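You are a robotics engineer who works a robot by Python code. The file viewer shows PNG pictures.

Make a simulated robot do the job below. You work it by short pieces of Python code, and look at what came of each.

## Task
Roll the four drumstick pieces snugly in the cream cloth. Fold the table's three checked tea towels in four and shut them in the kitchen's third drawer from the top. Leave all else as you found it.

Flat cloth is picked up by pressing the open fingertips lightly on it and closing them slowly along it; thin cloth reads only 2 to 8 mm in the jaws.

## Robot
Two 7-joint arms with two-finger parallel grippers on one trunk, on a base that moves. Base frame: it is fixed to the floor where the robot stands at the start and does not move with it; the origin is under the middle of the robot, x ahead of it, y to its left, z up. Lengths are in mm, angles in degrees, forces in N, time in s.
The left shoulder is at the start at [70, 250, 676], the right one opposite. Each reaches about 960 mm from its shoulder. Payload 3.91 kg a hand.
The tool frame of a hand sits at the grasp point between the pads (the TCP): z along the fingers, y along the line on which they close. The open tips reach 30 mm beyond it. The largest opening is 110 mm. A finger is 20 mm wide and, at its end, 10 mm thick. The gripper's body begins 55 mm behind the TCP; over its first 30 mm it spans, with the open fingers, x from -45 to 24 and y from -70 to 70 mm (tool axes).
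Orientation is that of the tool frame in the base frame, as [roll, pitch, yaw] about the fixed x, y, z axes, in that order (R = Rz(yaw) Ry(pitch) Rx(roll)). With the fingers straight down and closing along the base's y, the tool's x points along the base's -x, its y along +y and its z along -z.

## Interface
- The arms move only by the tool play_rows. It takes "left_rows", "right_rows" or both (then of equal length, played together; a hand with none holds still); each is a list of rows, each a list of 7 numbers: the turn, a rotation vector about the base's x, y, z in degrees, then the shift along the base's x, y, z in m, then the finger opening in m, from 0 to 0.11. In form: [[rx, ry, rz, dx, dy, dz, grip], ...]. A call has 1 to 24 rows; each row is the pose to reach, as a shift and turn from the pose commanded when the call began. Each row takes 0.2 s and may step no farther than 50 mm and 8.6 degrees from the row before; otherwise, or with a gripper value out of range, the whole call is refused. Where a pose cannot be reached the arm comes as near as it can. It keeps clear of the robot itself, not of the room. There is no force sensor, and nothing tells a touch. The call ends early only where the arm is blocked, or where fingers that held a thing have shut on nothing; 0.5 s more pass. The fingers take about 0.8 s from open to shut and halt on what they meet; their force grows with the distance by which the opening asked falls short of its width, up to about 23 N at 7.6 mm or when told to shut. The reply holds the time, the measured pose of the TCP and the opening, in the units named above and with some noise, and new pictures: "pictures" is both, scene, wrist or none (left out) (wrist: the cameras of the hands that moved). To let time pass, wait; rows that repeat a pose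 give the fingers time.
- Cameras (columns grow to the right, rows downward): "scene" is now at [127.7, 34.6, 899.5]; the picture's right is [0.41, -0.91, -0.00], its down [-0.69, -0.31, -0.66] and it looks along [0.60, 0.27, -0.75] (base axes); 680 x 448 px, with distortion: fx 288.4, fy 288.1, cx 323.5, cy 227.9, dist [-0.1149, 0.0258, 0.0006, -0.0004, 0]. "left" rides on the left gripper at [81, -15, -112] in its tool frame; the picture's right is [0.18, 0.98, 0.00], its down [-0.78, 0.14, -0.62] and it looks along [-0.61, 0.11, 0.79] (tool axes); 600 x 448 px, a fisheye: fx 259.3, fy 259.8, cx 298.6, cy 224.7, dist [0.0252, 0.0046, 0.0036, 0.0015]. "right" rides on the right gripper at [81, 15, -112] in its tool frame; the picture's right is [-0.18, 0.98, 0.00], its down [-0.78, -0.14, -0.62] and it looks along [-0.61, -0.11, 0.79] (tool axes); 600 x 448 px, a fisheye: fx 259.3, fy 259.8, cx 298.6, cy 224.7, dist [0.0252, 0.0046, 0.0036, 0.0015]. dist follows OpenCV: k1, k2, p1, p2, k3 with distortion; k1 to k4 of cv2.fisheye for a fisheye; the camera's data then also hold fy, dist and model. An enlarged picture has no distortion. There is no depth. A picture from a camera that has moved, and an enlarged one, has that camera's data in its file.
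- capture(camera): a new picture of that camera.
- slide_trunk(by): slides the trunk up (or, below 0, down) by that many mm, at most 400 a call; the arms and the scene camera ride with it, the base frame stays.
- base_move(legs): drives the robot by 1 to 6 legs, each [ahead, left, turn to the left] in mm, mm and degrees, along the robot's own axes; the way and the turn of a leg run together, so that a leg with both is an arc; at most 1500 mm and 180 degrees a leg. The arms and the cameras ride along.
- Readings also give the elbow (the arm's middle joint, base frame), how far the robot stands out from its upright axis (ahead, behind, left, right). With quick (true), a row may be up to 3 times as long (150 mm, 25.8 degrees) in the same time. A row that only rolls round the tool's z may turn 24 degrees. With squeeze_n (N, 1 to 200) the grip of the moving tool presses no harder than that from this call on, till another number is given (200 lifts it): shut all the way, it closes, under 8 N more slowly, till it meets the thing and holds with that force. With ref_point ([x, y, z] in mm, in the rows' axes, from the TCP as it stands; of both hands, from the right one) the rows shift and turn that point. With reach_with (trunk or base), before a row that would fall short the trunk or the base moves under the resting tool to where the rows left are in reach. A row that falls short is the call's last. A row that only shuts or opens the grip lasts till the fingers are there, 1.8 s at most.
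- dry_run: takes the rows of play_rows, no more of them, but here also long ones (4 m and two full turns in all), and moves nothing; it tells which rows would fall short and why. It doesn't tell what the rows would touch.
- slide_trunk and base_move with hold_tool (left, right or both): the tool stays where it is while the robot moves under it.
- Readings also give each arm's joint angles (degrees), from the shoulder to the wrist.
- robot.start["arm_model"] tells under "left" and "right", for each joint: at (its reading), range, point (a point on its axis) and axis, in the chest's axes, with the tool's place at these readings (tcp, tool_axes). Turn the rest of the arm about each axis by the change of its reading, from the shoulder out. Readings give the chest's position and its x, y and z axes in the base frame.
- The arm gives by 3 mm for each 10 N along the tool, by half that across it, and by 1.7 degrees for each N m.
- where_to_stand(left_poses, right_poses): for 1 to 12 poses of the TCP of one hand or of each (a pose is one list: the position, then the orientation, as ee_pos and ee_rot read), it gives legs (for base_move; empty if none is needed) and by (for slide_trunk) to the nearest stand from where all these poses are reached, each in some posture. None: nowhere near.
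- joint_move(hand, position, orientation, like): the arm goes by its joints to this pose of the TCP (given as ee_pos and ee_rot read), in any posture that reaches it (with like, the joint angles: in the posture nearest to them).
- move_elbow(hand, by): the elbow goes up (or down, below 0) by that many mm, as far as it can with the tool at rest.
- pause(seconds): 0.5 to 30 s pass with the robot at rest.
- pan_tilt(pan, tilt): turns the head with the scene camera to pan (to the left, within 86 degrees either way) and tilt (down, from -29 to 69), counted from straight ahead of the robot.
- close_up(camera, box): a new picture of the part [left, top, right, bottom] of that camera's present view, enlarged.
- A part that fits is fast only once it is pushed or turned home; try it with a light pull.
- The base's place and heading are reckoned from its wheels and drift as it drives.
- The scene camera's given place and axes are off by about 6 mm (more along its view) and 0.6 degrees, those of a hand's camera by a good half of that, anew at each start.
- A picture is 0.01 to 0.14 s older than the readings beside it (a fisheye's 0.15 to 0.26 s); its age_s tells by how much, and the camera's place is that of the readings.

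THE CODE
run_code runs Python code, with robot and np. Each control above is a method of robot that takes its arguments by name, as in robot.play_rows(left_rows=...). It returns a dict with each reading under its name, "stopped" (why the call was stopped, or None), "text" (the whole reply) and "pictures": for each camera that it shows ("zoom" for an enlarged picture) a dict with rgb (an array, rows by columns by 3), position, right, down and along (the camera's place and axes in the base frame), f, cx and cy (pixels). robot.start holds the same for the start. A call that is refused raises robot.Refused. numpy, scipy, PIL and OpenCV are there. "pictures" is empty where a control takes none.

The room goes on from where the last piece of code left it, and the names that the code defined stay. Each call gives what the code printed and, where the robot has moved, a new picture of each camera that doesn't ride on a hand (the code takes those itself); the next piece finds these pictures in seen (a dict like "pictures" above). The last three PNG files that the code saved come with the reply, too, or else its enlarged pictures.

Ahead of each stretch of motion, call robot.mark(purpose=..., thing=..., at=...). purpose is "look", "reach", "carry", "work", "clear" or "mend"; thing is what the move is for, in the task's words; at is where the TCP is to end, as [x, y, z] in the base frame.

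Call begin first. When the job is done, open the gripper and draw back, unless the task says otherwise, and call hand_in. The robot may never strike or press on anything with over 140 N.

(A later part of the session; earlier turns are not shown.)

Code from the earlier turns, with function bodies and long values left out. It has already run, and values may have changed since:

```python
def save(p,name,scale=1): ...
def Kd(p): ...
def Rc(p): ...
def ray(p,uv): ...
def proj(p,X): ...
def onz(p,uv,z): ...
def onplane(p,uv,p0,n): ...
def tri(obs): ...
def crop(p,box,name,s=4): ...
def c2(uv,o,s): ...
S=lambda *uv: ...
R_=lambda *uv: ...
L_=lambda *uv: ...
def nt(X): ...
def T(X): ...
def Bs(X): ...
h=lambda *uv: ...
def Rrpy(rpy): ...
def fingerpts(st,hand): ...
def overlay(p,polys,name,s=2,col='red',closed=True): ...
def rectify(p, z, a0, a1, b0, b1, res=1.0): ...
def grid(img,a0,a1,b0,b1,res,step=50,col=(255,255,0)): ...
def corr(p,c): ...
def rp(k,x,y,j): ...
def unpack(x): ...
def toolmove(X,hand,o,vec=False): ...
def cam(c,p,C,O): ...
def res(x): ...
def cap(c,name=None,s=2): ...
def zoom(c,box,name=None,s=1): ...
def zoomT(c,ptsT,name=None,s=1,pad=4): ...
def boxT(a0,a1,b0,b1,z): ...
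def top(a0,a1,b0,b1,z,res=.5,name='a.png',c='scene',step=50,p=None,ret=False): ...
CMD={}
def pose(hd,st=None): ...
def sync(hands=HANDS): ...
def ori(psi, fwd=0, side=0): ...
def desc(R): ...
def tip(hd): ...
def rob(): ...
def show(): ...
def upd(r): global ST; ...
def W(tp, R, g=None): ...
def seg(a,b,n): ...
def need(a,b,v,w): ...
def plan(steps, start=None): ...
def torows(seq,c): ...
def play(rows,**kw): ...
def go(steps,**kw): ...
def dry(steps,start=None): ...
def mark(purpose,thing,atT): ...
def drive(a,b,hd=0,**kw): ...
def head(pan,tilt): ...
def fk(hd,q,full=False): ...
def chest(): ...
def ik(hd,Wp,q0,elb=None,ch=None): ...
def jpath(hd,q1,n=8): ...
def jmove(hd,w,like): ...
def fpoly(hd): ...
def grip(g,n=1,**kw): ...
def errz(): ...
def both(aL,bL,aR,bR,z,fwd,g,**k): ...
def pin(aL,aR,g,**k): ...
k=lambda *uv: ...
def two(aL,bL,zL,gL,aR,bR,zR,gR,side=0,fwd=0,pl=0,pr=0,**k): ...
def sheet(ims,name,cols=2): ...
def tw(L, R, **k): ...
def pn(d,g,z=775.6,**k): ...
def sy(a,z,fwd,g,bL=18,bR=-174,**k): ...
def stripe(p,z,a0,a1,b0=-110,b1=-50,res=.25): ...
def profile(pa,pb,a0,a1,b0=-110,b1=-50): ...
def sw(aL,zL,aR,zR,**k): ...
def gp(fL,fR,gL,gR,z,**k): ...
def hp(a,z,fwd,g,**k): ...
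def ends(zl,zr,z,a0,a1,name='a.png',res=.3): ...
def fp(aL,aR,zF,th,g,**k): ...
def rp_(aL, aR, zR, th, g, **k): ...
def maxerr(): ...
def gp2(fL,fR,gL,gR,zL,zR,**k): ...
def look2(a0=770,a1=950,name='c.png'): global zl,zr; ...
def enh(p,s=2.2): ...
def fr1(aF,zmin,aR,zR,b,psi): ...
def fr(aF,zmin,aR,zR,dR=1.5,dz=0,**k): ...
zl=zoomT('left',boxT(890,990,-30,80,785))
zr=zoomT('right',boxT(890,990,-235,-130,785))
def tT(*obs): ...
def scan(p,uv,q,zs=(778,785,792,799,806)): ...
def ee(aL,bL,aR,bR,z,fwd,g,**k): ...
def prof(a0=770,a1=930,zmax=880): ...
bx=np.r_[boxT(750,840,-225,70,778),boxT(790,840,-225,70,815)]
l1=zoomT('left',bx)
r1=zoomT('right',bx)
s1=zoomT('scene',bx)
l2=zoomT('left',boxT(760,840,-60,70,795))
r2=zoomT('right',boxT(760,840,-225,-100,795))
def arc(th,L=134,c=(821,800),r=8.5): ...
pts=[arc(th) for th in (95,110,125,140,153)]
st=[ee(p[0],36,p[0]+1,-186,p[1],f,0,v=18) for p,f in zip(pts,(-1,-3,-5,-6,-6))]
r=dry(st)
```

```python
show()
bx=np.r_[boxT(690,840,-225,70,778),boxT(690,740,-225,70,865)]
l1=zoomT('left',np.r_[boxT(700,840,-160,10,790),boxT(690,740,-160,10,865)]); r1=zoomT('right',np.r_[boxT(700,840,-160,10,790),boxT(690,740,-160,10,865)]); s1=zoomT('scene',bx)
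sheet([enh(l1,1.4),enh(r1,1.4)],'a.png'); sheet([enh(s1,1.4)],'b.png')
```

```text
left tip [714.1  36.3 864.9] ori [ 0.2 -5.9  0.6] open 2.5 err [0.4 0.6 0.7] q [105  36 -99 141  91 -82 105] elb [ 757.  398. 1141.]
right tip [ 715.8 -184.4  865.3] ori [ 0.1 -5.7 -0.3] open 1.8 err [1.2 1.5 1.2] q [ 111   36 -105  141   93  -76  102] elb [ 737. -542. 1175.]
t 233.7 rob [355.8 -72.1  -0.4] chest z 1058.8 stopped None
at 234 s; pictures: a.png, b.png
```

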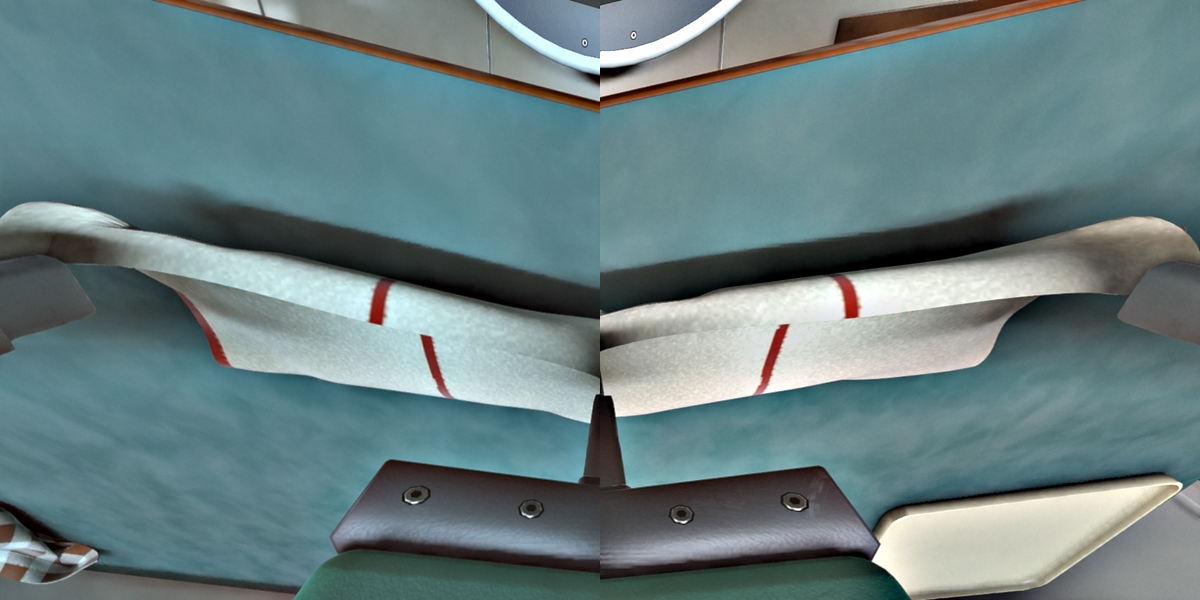

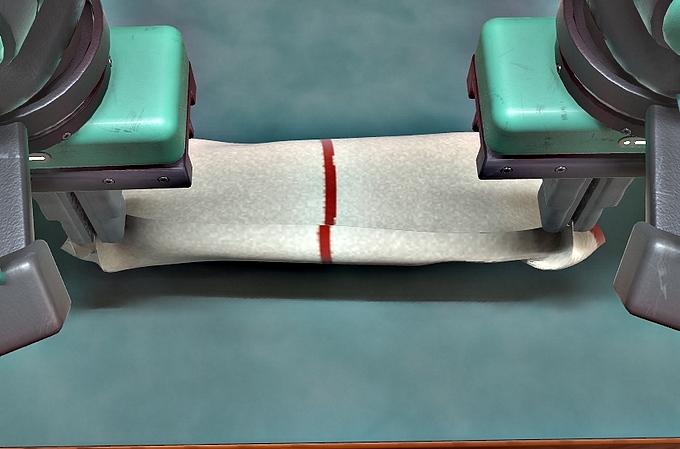

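```python
print('edge',tT((s1,[324,226]),(r1,[852-600,317]),(l1,[376,324])))
print('rear curl',tT((r1,[842-600,275]),(l1,[386,281])), tT((s1,[326,263]),(r1,[842-600,275])))
print('front silhouette',tT((r1,[762-600,394]),(l1,[447,398])), tT((s1,[327,140]),(r1,[762-600,394])))
print('mid',tT((r1,[783-600,325]),(l1,[425,335])))
for z in (785,792,800): print(z,T(onz(s1,[[327,140],[200,141],[460,133]],z)).round())
```

```text
edge (array([713.5, -70.1, 856.4]), [1.8, 1.1, 0.7])
rear curl (array([701.1, -70.1, 842. ]), [0.1, 0.1]) (array([701.5, -70.8, 843.4]), [1.0, 1.0])
front silhouette (array([794.2, -72.6, 802.7]), [0.1, 0.1]) (array([797.1, -72.8, 802.7]), [2.4, 2.4])
mid (array([741.4, -73.4, 812.2]), [1.7, 1.7])
785 [[ 811.  -74.  785.]
 [ 812.    2.  785.]
 [ 815. -154.  785.]]
792 [[ 807.  -74.  792.]
 [ 807.    1.  792.]
 [ 810. -153.  792.]]
800 [[ 802.  -74.  800.]
 [ 802.   -0.  800.]
 [ 805. -151.  800.]]
at 234 s; pictures: none, as the robot has not moved
```

```python
mark('work','cream cloth',(692,-76,790))
r=upd(robot.base_move(legs=[[-90,0,0]],hold_tool='both')); sync(); 
CMD['left']=(*CMD['left'][:2],0); CMD['right']=(*CMD['right'][:2],0)
show()
st=[ee(700,35,701,-184,838,-16,0,v=18),ee(690,35,691,-184,810,-28,0,v=18)]
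r=dry(st)
if 'every row' in r['text']:
    go(st); show()
    sheet([cap('left'),cap('right')],'b.png')
    ps=zoomT('scene',boxT(670,850,-240,90,790),'a.png')
```

```text
left tip [714.3  35.2 863.4] ori [ 0.  -5.7  0.6] open 2.5 err [0. 0. 0.] q [ 103   37 -100  128   91  -82   91] elb [ 666.  405. 1132.]
right tip [ 715.  -184.7  864.7] ori [ 0.1 -5.6 -0.2] open 1.8 err [0. 0. 0.] q [ 109   37 -106  127   94  -77   88] elb [ 648. -545. 1163.]
t 236.2 rob [268.8 -65.2  -0.7] chest z 1058.7 stopped None
4 rows; every row is in reach
left tip [689.8  33.5 810.4] ori [359.9 -28.    0.3] open 2.3 err [-0.2 -1.3  0.4] q [  99   32 -110  142   56  -86  115] elb [ 689.  375. 1107.]
right tip [ 691.5 -182.9  811. ] ori [359.9 -28.2  -0.5] open 1.8 err [0.4 0.8 0.9] q [ 104   32 -115  142   55  -80  115] elb [ 673. -521. 1134.]
t 237.5 rob [268.9 -65.2  -0.7] chest z 1061.1 stopped None
at 238 s; pictures: scene, b.png, a.png
```

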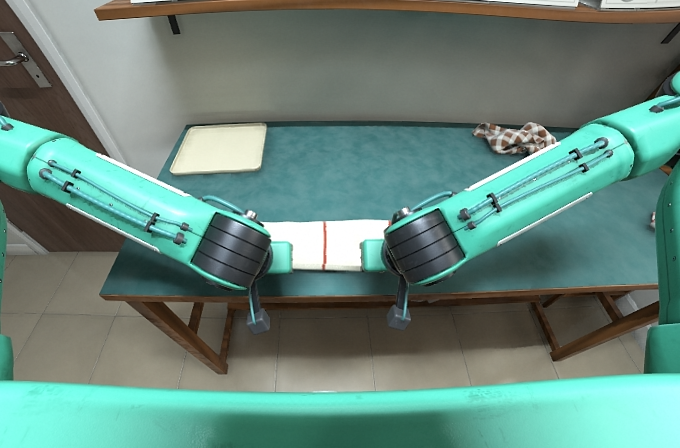

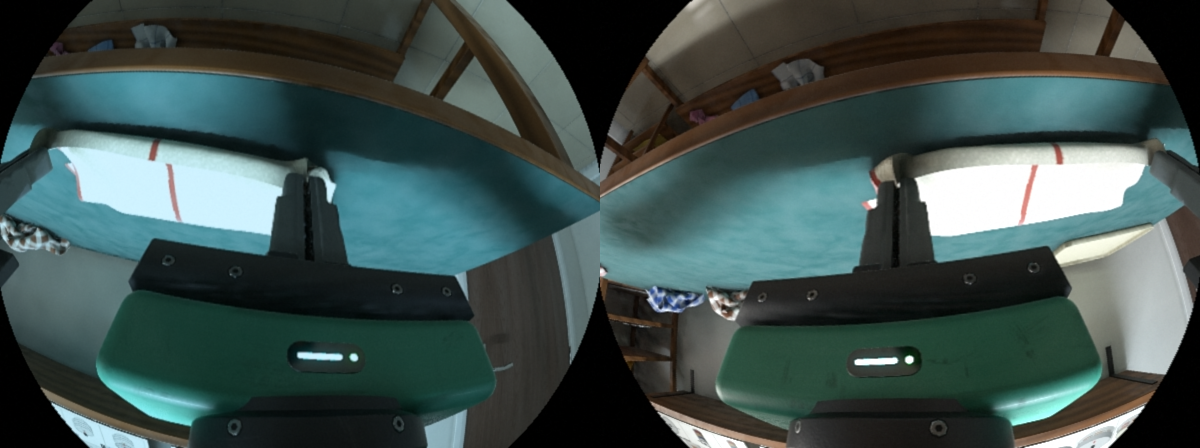

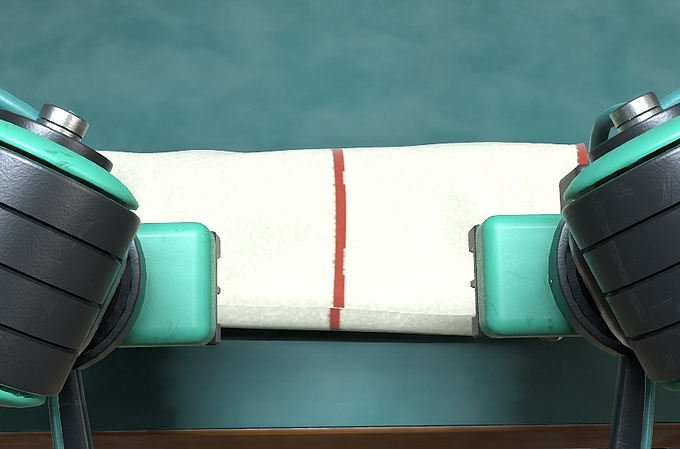

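```python
o,pa,pb=prof(670,830,830); print(o)
sheet([enh(pa,1.4),enh(pb,1.4)],'a.png')
```

```text
[(686, 792.9), (690, 802.4), (726, 785.6), (730, 786.7), (734, 788.1), (738, 789.8), (742, 790.8), (746, 792.5), (750, 794.1), (754, 795.5), (758, 797.0), (762, 798.4), (766, 799.8), (770, 801.4), (774, 802.4), (778, 804.5), (782, 806.2)]
at 238 s; pictures: a.png
```

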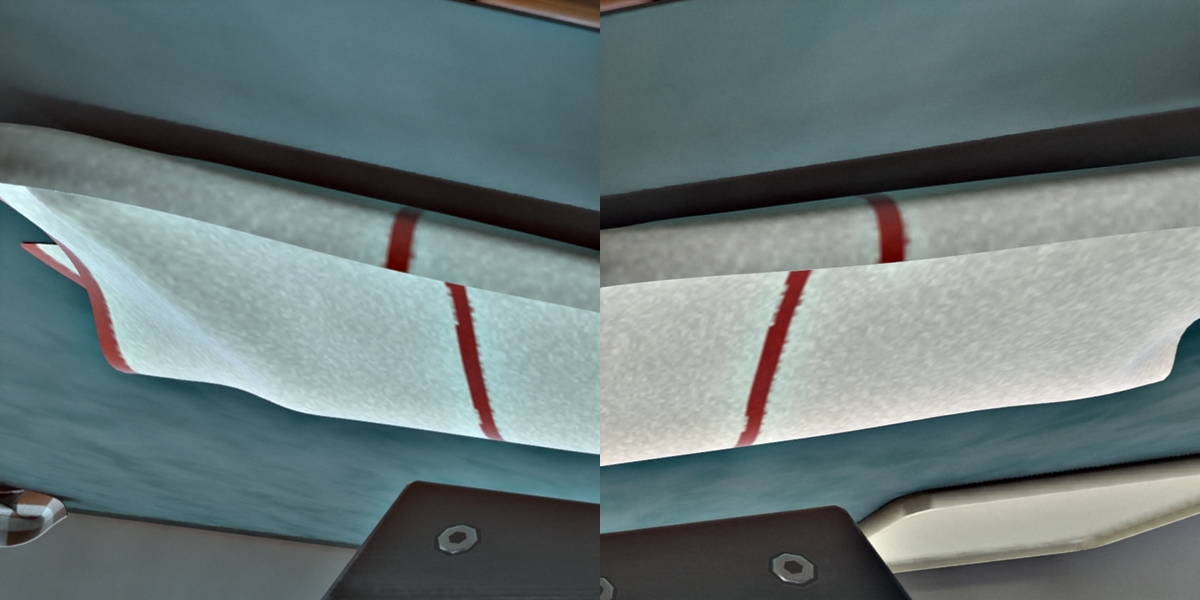

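```python
st=[ee(677,34,678,-183,803,-24,0,v=12),ee(667,34,668,-183,790,-21,0,v=12),ee(665,34,666,-183,784,-20,0,v=12)]
r=dry(st)
if 'every row' in r['text']:
    go(st); show()
    o,pa,pb=prof(650,830,830); print(o)
    sheet([cap('left'),cap('right')],'b.png')
    ps=zoomT('scene',boxT(640,850,-240,90,790),'a.png')
```

```text
5 rows; every row is in reach
left tip [664.2  33.2 785.7] ori [  0.1 -20.    0.3] open 2.3 err [-0.8 -0.6  1.7] q [  96   33 -110  141   60  -83  114] elb [ 690.  377. 1088.]
right tip [ 667.  -181.1  790.8] ori [  0.1 -20.7  -0.5] open 1.8 err [0.7 1.7 6.7] q [ 102   32 -115  142   61  -78  113] elb [ 675. -520. 1124.]
t 239.6 rob [268.9 -65.2  -0.7] chest z 1060.6 stopped None
[(662, 780.0), (666, 787.8), (670, 783.1), (682, 775.3), (686, 776.5), (690, 777.0), (694, 776.8), (698, 778.0), (702, 779.1), (706, 780.3), (710, 781.9), (714, 783.7), (718, 786.4), (722, 788.0), (726, 790.4), (730, 792.6), (734, 794.7), (738, 796.6), (742, 798.4)]
at 240 s; pictures: scene, b.png, a.png
```

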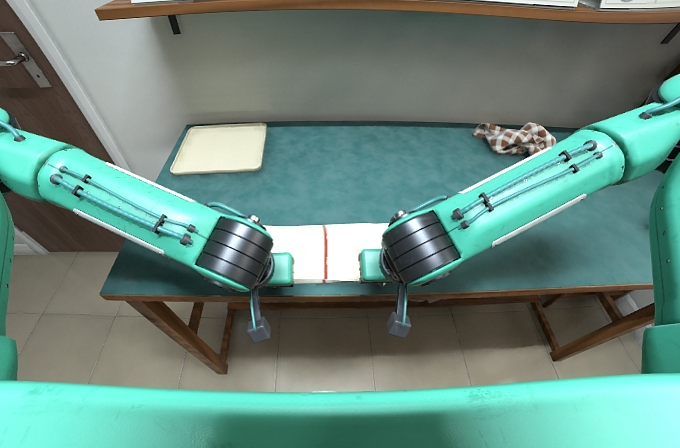

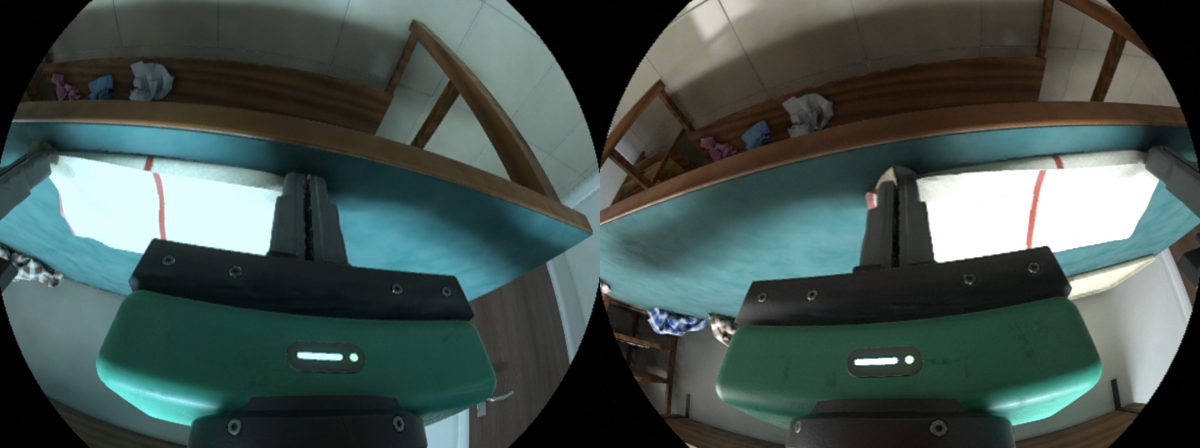

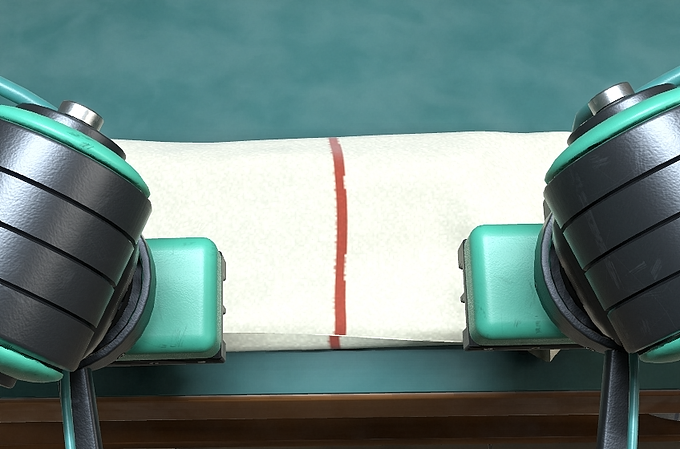

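```python
mark('clear','cream cloth',(670,-76,840))
go([ee(664,34,665,-182,789,-20,4,n=1),ee(662,34,663,-182,791,-20,26,n=3),ee(664,34,665,-182,830,-12,40,v=25)])
show()
sheet([cap('left'),cap('right')],'b.png')
```

```text
left tip [664.5  34.2 830.5] ori [360.  -12.2   0. ] open 40.1 err [0.4 0.2 0.5] q [ 102   35 -104  139   79  -81  105] elb [ 676.  392. 1122.]
right tip [ 665.  -182.4  830.1] ori [359.9 -12.1  -0.1] open 39.8 err [-0.1 -0.5  0.1] q [ 108   35 -110  138   80  -76  104] elb [ 658. -535. 1154.]
t 246.6 rob [268.9 -65.2  -0.7] chest z 1058.4 stopped None
at 247 s; pictures: scene, b.png
```

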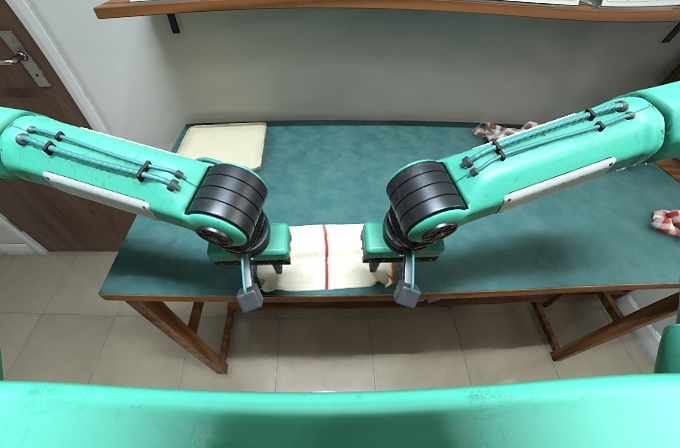

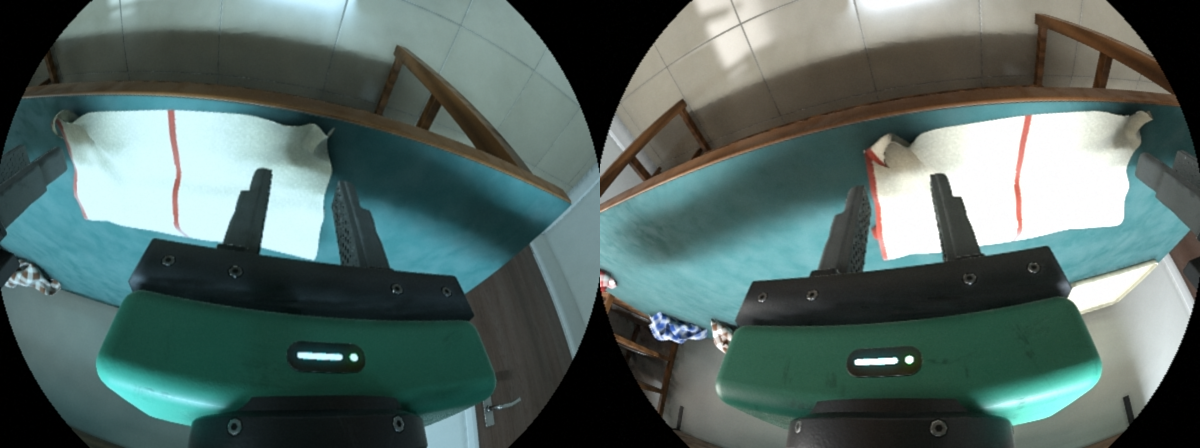

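```python
mark('reach','cream cloth',(765,-76,850))
go([tw((735,18,850,-65,0,0,60),(735,-168,850,65,0,0,60)),tw((765,-4,850,-90,0,0,70),(765,-148,850,90,0,0,70))])
show()
o,pa,pb=prof(640,830,830); print(o)
sheet([cap('left'),cap('right')],'b.png')
ps=zoomT('scene',boxT(630,830,-240,90,790),'a.png')
look2(640,830)
```

```text
left tip [763.8  -4.8 850.4] ori [270.2   0.1   0.1] open 70.2 err [-1.2 -0.7  0.4] q [ 100   30 -100  113   97  -82   -7] elb [ 696.  357. 1121.]
right tip [ 765.1 -147.8  851. ] ori [90.2  0.2  0. ] open 70.8 err [0.2 0.2 1. ] q [ 104   30 -104  113   99  -79  -10] elb [ 681. -503. 1143.]
t 249.9 rob [268.9 -65.2  -0.7] chest z 1058.6 stopped None
[(654, 776.1), (658, 776.0), (662, 776.1), (666, 776.1), (670, 776.0), (674, 776.0), (678, 775.8), (730, 790.2), (734, 792.5), (738, 794.2), (742, 796.1), (746, 798.5), (750, 801.2), (754, 803.4), (758, 804.5), (762, 804.5), (766, 803.9), (770, 802.8), (774, 801.3), (778, 799.6), (782, 797.8), (786, 796.4), (790, 794.9), (794, 793.0)]
at 250 s; pictures: scene, b.png, a.png, c.png
```

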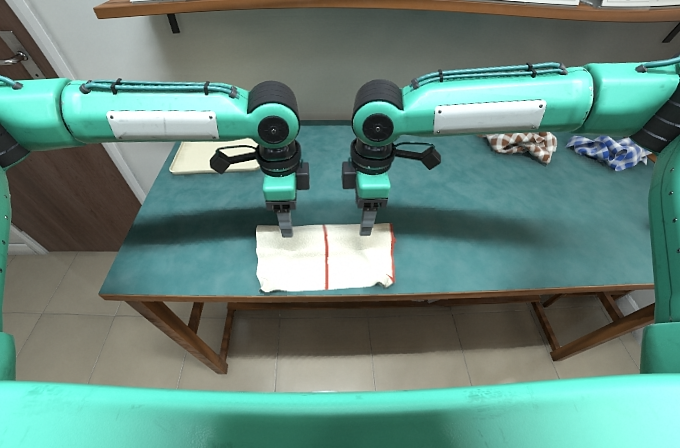

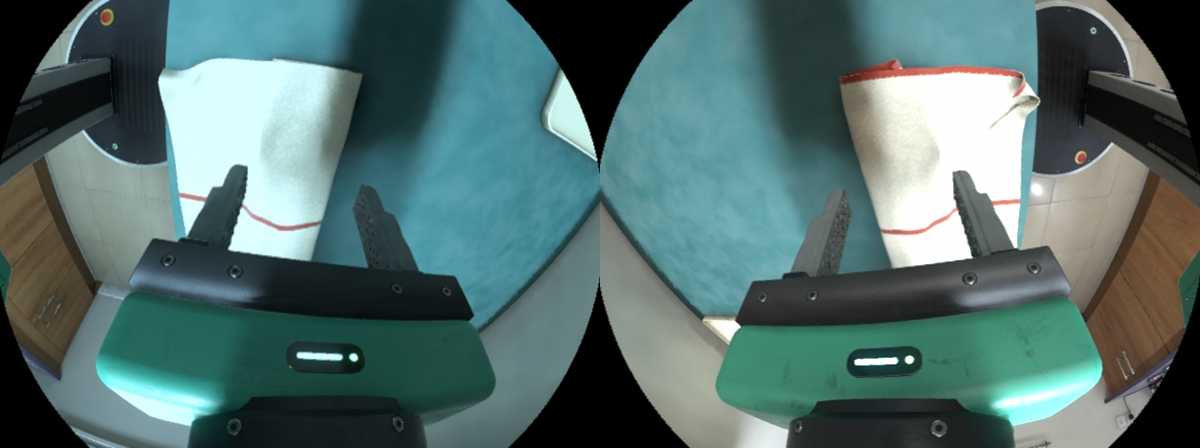

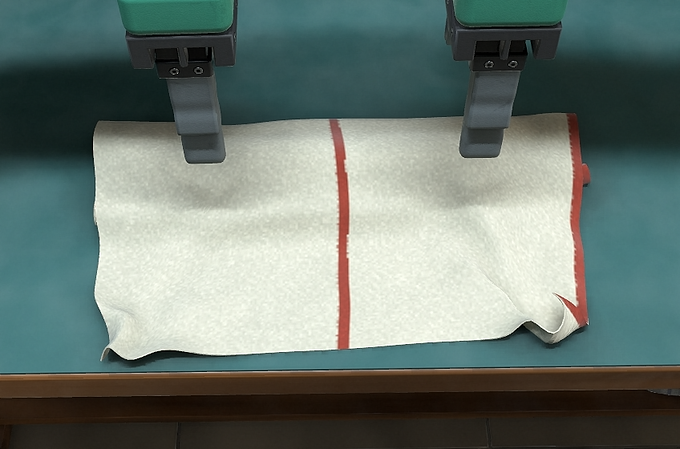

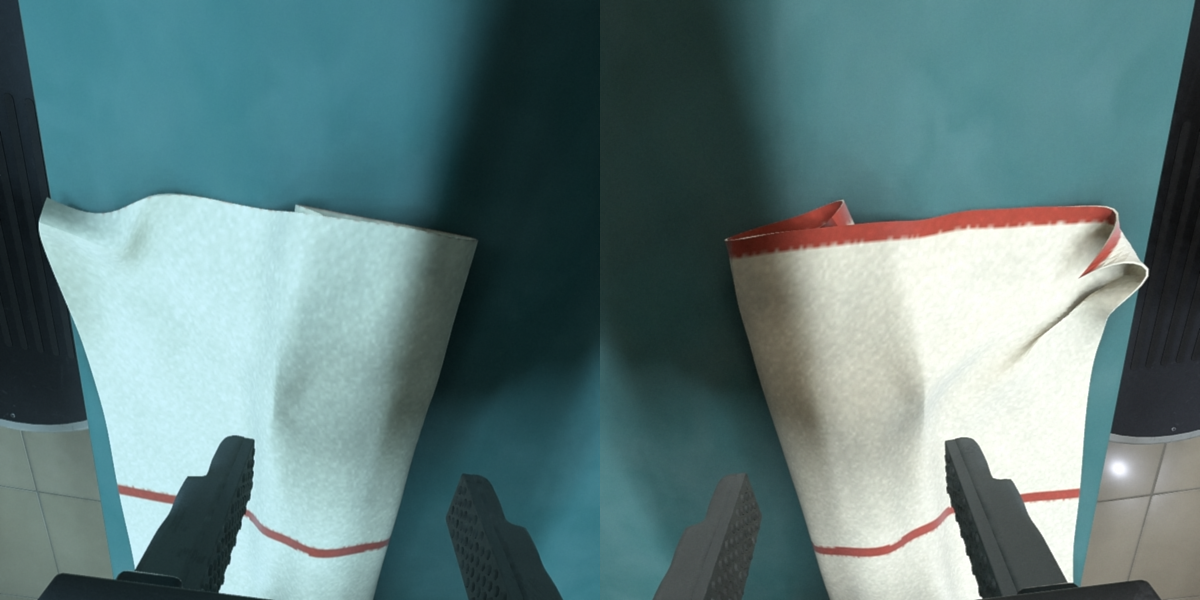

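```python
def re_(aL,z,g=106,dR=4,dz=0,**k): return tw((aL+g/2,-4,z,-89.3,0,0,g),(aL+dR+g/2,-146,z+dz,90.7,0,0,g),**k)
mark('work','cream cloth',(815,-76,793))
go([re_(708,812,v=30),re_(708,785,v=20),re_(710,781,v=20)],squeeze_n=200)
print(errz())
if maxerr()<2:
    go([re_(726,781,v=8),re_(739,781.5,v=7)])
    show()
    o,pa,pb=prof(700,830,830); print(o)
    look2(660,830)
    ps=zoomT('scene',boxT(630,830,-240,90,790),'a.png')
```

```text
({'left': 0.5, 'right': 0.4}, {'left': 781.5, 'right': 781.4})
left tip [791.   -5.4 782.2] ori [270.6   0.3   0.1] open 106.3 err [-0.9 -1.3  0.7] q [  95   28 -104  108   91  -77   -9] elb [ 705.  348. 1085.]
right tip [ 795.6 -146.5  781.4] ori [90.7 -0.   0.1] open 105.9 err [-0.4 -0.4 -0.1] q [  99   27 -109  107   93  -74  -13] elb [ 694. -488. 1108.]
t 253.1 rob [268.8 -65.2  -0.7] chest z 1058.0 stopped None
[]
at 253 s; pictures: scene, c.png, a.png
```

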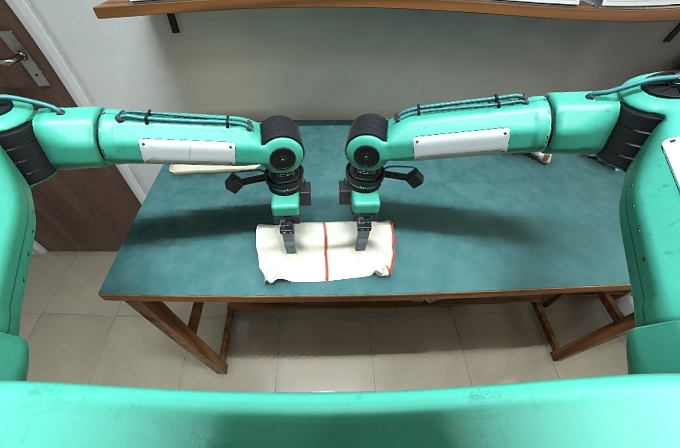

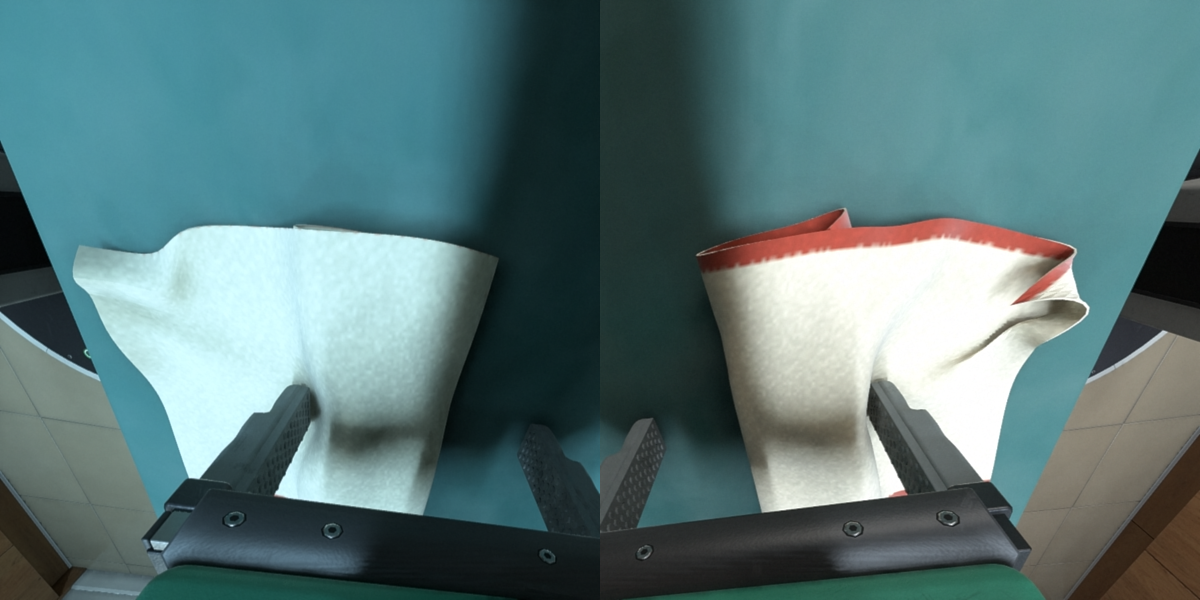

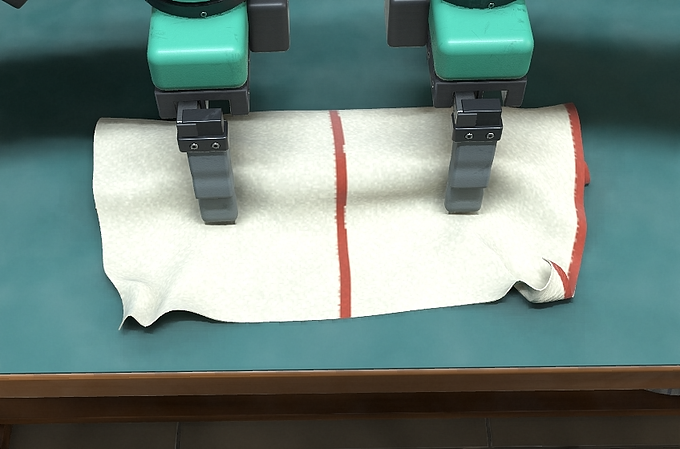

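```python
ends(zl,zr,786,660,830,'b.png')
for z in (786,795): print(z,T(onz(ps,[[130,118],[170,119],[270,113],[336,110],[420,108],[545,107]],z)).round()[:,:2].tolist())
sheet([enh(zoomT('scene',boxT(700,820,-130,-20,790)),1.6)],'a.png')
```

```text
786 [[803.0, 52.0], [801.0, 27.0], [805.0, -34.0], [807.0, -75.0], [807.0, -128.0], [807.0, -206.0]]
795 [[795.0, 50.0], [794.0, 25.0], [798.0, -35.0], [799.0, -75.0], [800.0, -126.0], [799.0, -203.0]]
at 253 s; pictures: b.png, a.png
```

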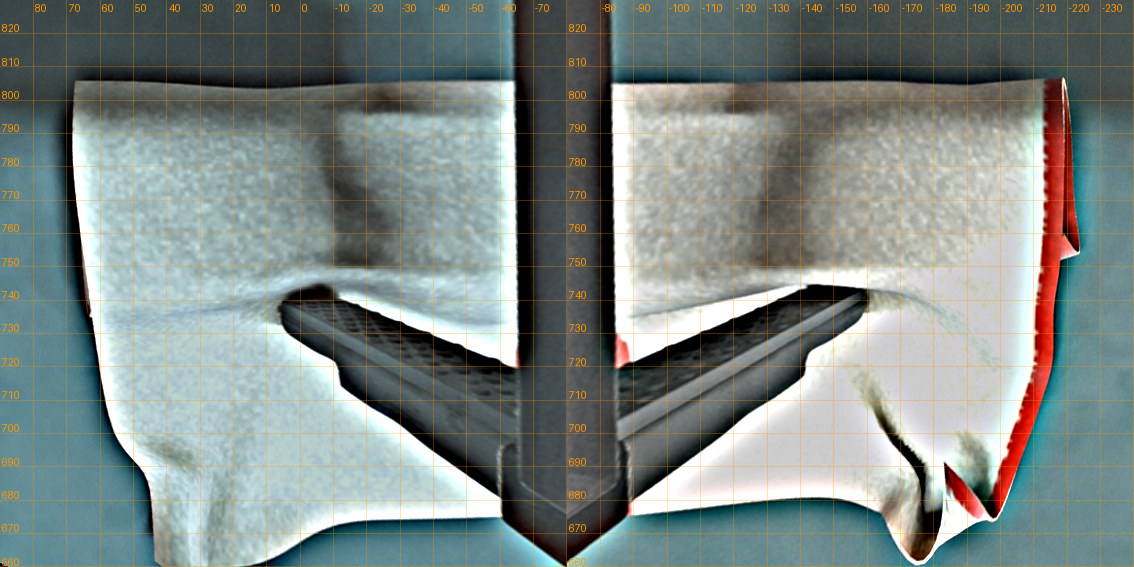

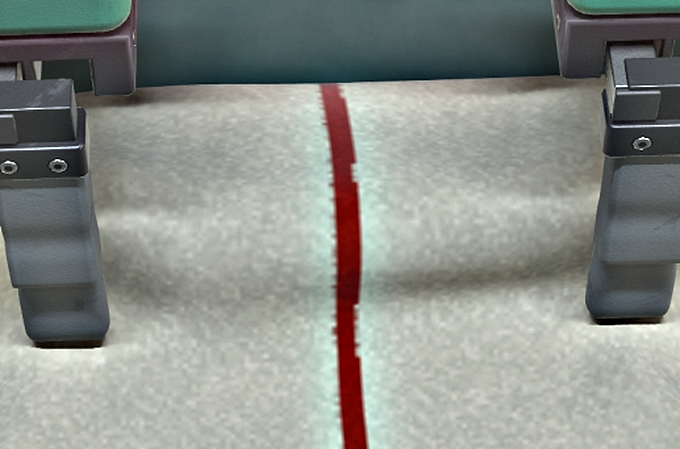

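```python
def rf(aRL,aRR,aF,z,**k): return tw(((aRL+aF)/2,-4,z,-89.3,0,0,aF-aRL),((aRR+aF+1)/2,-146,z,90.7,0,0,aF+1-aRR),**k)
go([rf(739,743,808,781.5,n=4),rf(747,748,806,781.5,n=3),rf(754,755,805,781.5,n=4)],squeeze_n=10)
show()
look2(680,830)
ends(zl,zr,786,680,830,'b.png')
ps=zoomT('scene',boxT(630,830,-240,90,790),'a.png')
```

```text
left tip [778.7  -5.2 782.6] ori [270.7   0.2   0.2] open 50.9 err [-0.7 -1.   1.1] q [  95   28 -104  110   90  -77   -8] elb [ 703.  350. 1084.]
right tip [ 780.2 -146.2  781.9] ori [90.7  0.1 -0.1] open 51.5 err [-0.3 -0.3  0.4] q [  99   28 -109  110   92  -74  -11] elb [ 692. -493. 1107.]
t 261.5 rob [268.9 -65.2  -0.7] chest z 1058.0 stopped None
at 262 s; pictures: scene, c.png, b.png, a.png
```

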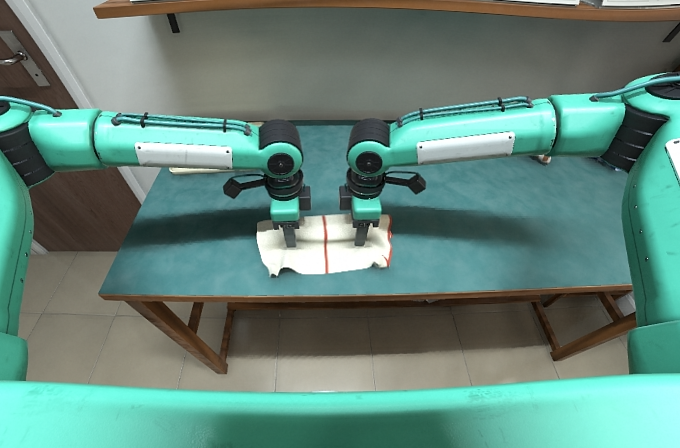

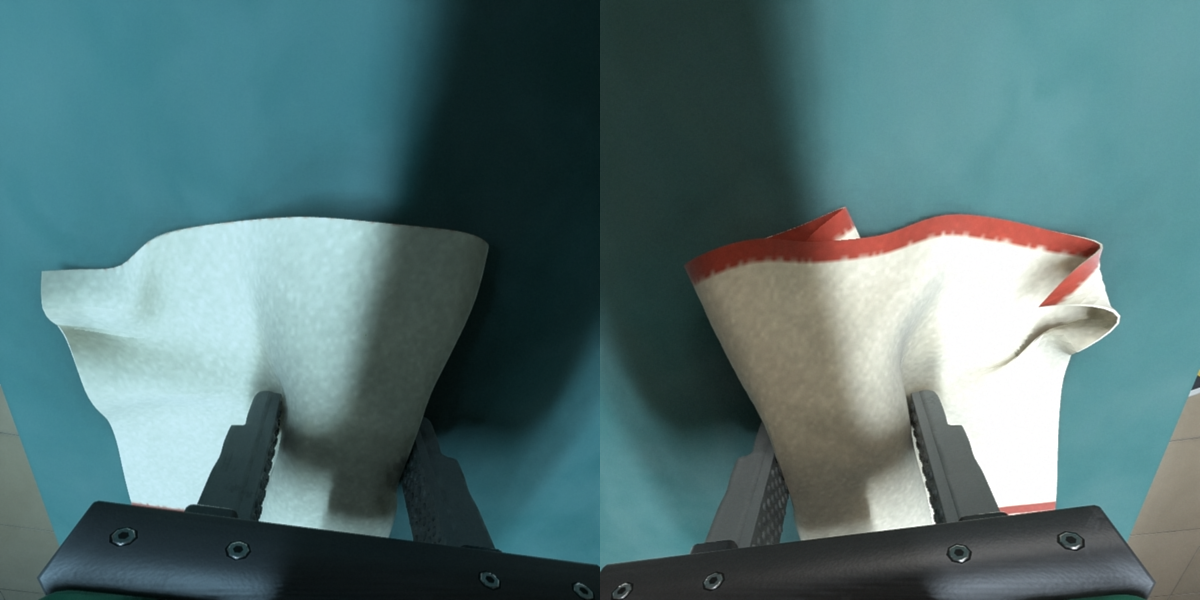

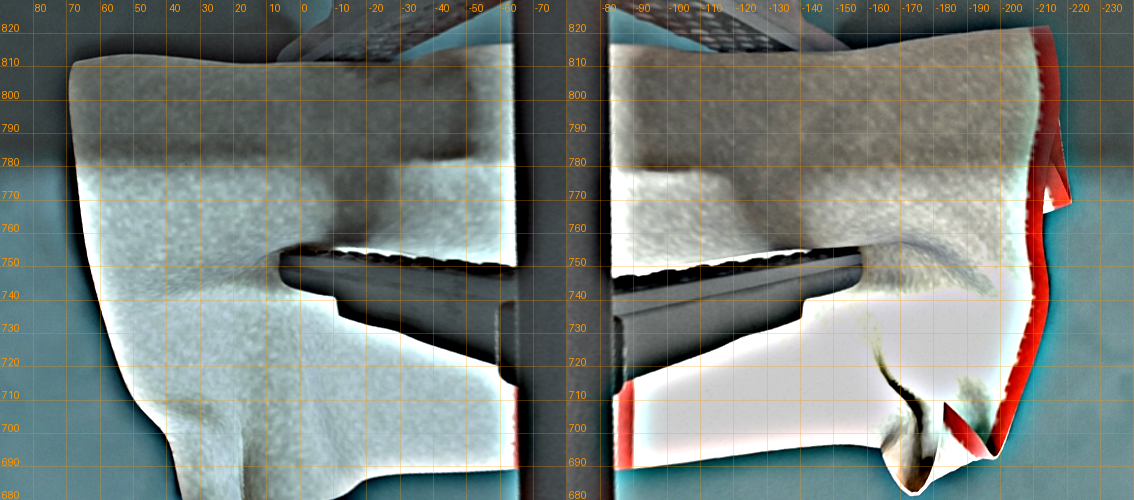

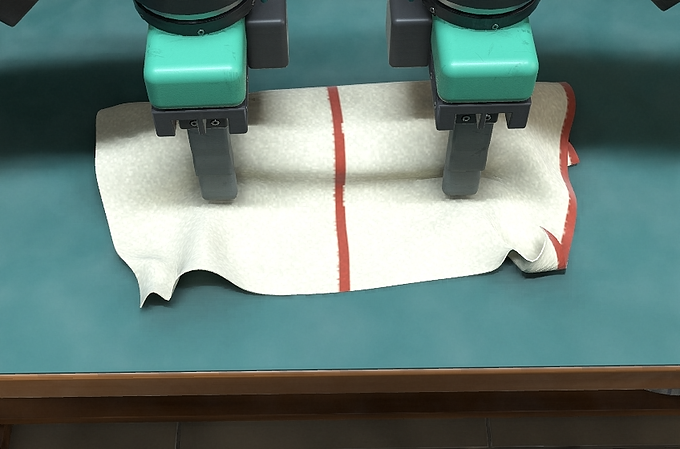

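```python
for z in (786,795,805,815): print(z,T(onz(ps,[[130,103],[270,90],[333,87],[420,81],[545,82]],z)).round()[:,:2].tolist())
print(T(ps['position']),T(zl['position']),T(zr['position']))
print('R front corner',tT((ps,[568,83]),(zr,[687-600,263])))
print('R stub corner',tT((ps,[578,162]),(zr,[846-600,208])))
print('L front corner',tT((ps,[98,113]),(zl,[487,243])))
sheet([enh(zoomT('scene',boxT(740,830,-230,-120,795)),1.6),enh(zoomT('scene',boxT(740,830,-30,80,795)),1.6)],'a.png')
```

```text
786 [[815.0, 53.0], [824.0, -34.0], [826.0, -74.0], [830.0, -129.0], [828.0, -209.0]]
795 [[807.0, 51.0], [816.0, -35.0], [818.0, -74.0], [822.0, -128.0], [820.0, -206.0]]
805 [[799.0, 48.0], [807.0, -35.0], [809.0, -73.0], [813.0, -127.0], [811.0, -203.0]]
815 [[790.0, 46.0], [799.0, -36.0], [800.0, -73.0], [804.0, -125.0], [802.0, -200.0]]
[ 402.2  -63.4 1271. ] [762.2  75.1 923.2] [ 766.4 -229.3  922.7]
R front corner (array([ 814.1, -217.3,  801.3]), [1.2, 1.2])
R stub corner (array([ 769. , -220.6,  779.2]), [0.2, 0.2])
L front corner (array([809.4,  70.3, 785.4]), [2.6, 2.6])
at 262 s; pictures: a.png
```

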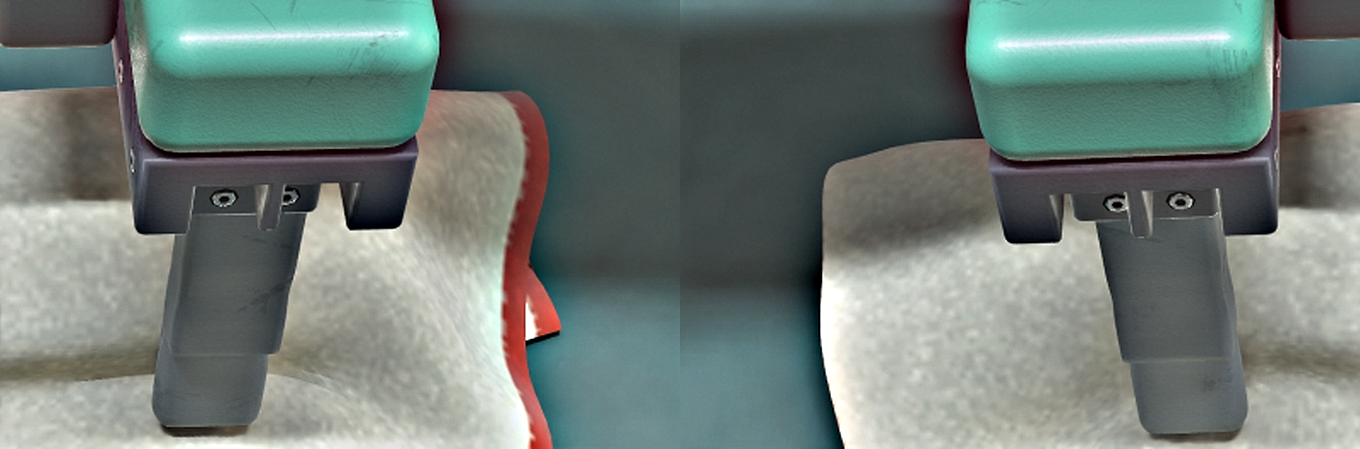

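```python
def re_(aL,z,g=100,dR=1,dz=0,**k): return tw((aL+g/2,-4,z,-89.3,0,0,g),(aL+dR+g/2,-146,z+dz,90.7,0,0,g),**k)
mark('work','cream cloth',(870,-76,794))
go([re_(754,782.5,70,n=2),re_(757,783,90,n=2),re_(764,783.5,90,n=2),re_(770,788.5,90,n=2),re_(778.5,792.5,90,n=2),re_(788,794,90,n=2)],squeeze_n=200)
show()
look2(700,870)
ends(zl,zr,788,700,870,'b.png')
ps=zoomT('scene',boxT(680,880,-240,90,790),'a.png')
```

```text
left tip [831.4  -5.  794.8] ori [270.8   0.3   0.2] open 90.2 err [-1.4 -0.9  0.8] q [  95   27 -102  101   92  -79  -15] elb [ 708.  340. 1085.]
right tip [ 833.5 -146.2  794.1] ori [90.6  0.   0. ] open 89.7 err [-0.5 -0.2  0.1] q [  99   26 -107  100   95  -75  -19] elb [ 698. -480. 1109.]
t 264.3 rob [268.9 -65.2  -0.7] chest z 1058.9 stopped None
at 264 s; pictures: scene, c.png, b.png, a.png
```

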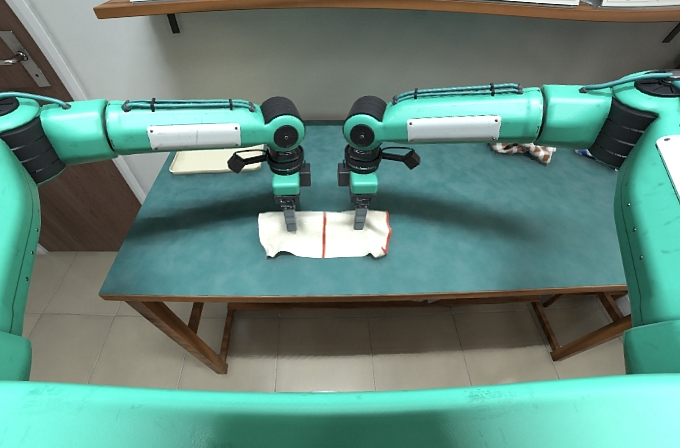

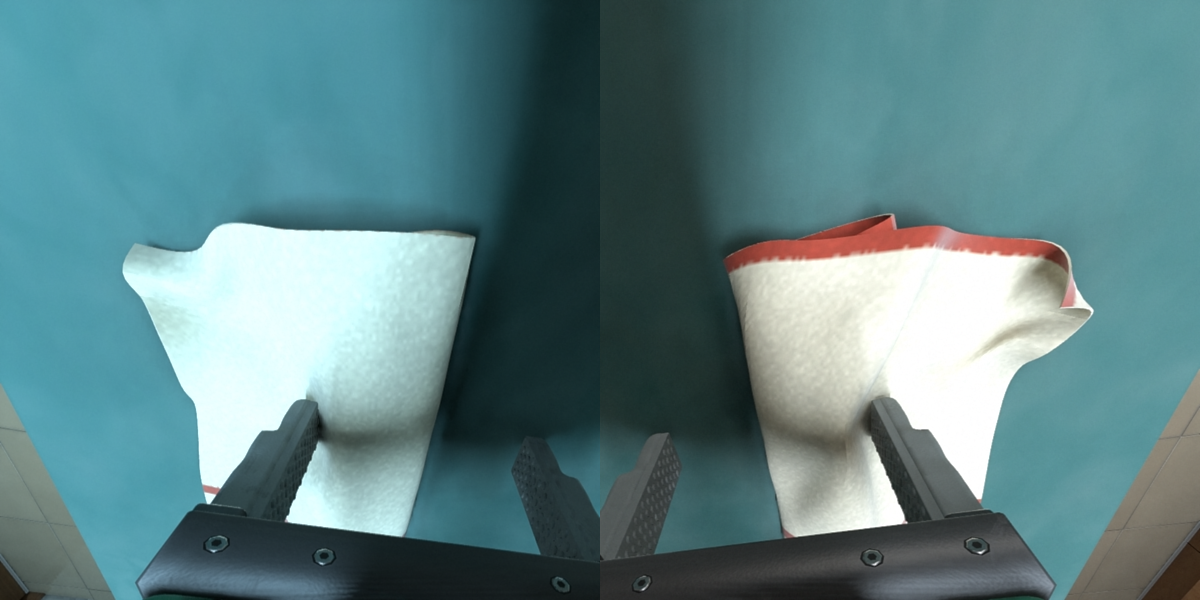

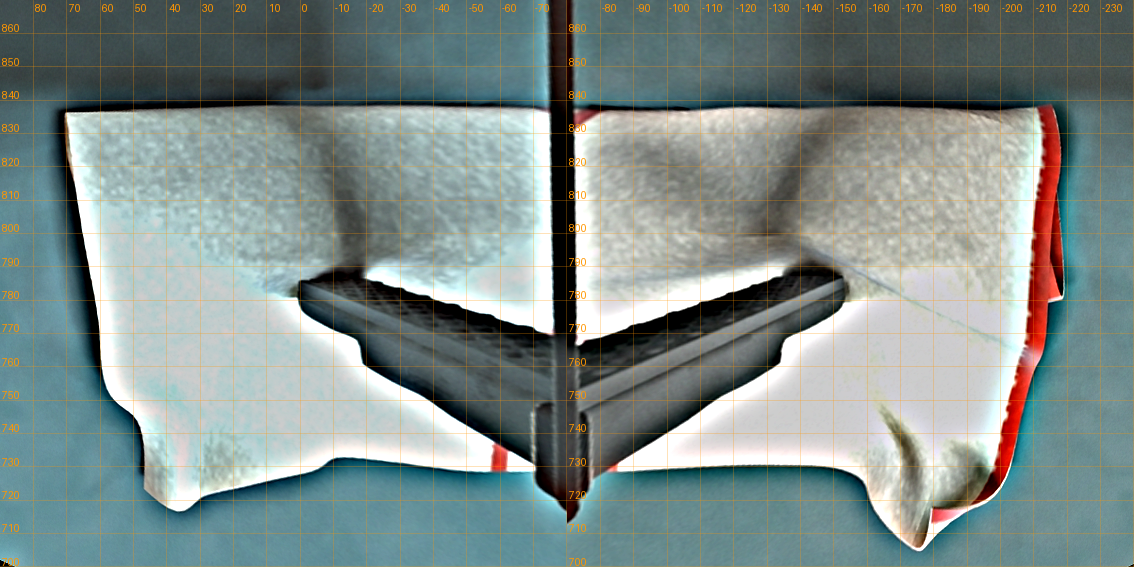

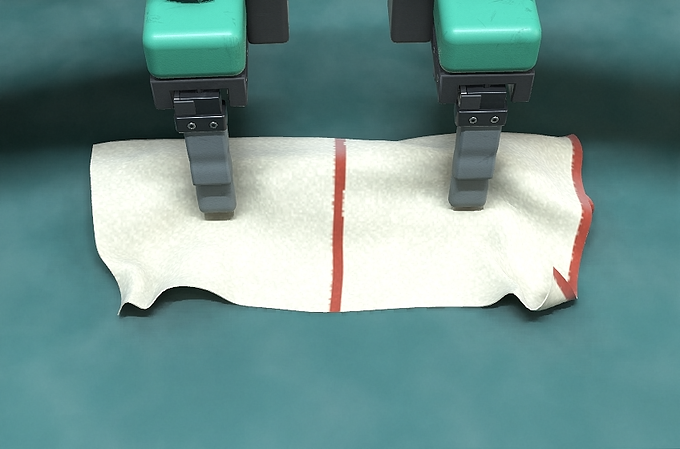

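```python
go([re_(791,792,90,n=1)]); print(errz())
if maxerr()<1.5:
    go([re_(793,790.3,90,n=1)]); print(errz())
z0=CMD['left'][0][2]-30
go([re_(818,z0,90,v=8)]); print(errz())
show()
look2(720,890)
ends(zl,zr,788,720,890,'b.png')
ps=zoomT('scene',boxT(700,900,-240,90,790),'a.png')
```

```text
({'left': 0.8, 'right': 1.5}, {'left': 792.8, 'right': 793.5})
({'left': 2.0, 'right': 1.1}, {'left': 794.0, 'right': 793.1})
left tip [861.6  -4.9 794. ] ori [270.8   0.6   0.2] open 90.2 err [-1.  -0.8  2. ] q [  94   25 -102   94   94  -79  -20] elb [ 713.  329. 1084.]
right tip [ 863.3 -146.1  793.1] ori [90.6  0.3  0. ] open 89.7 err [-0.5 -0.1  1.1] q [  98   24 -107   94   96  -76  -23] elb [ 703. -470. 1102.]
t 266.5 rob [268.8 -65.2  -0.7] chest z 1058.8 stopped None
at 267 s; pictures: scene, c.png, b.png, a.png
```

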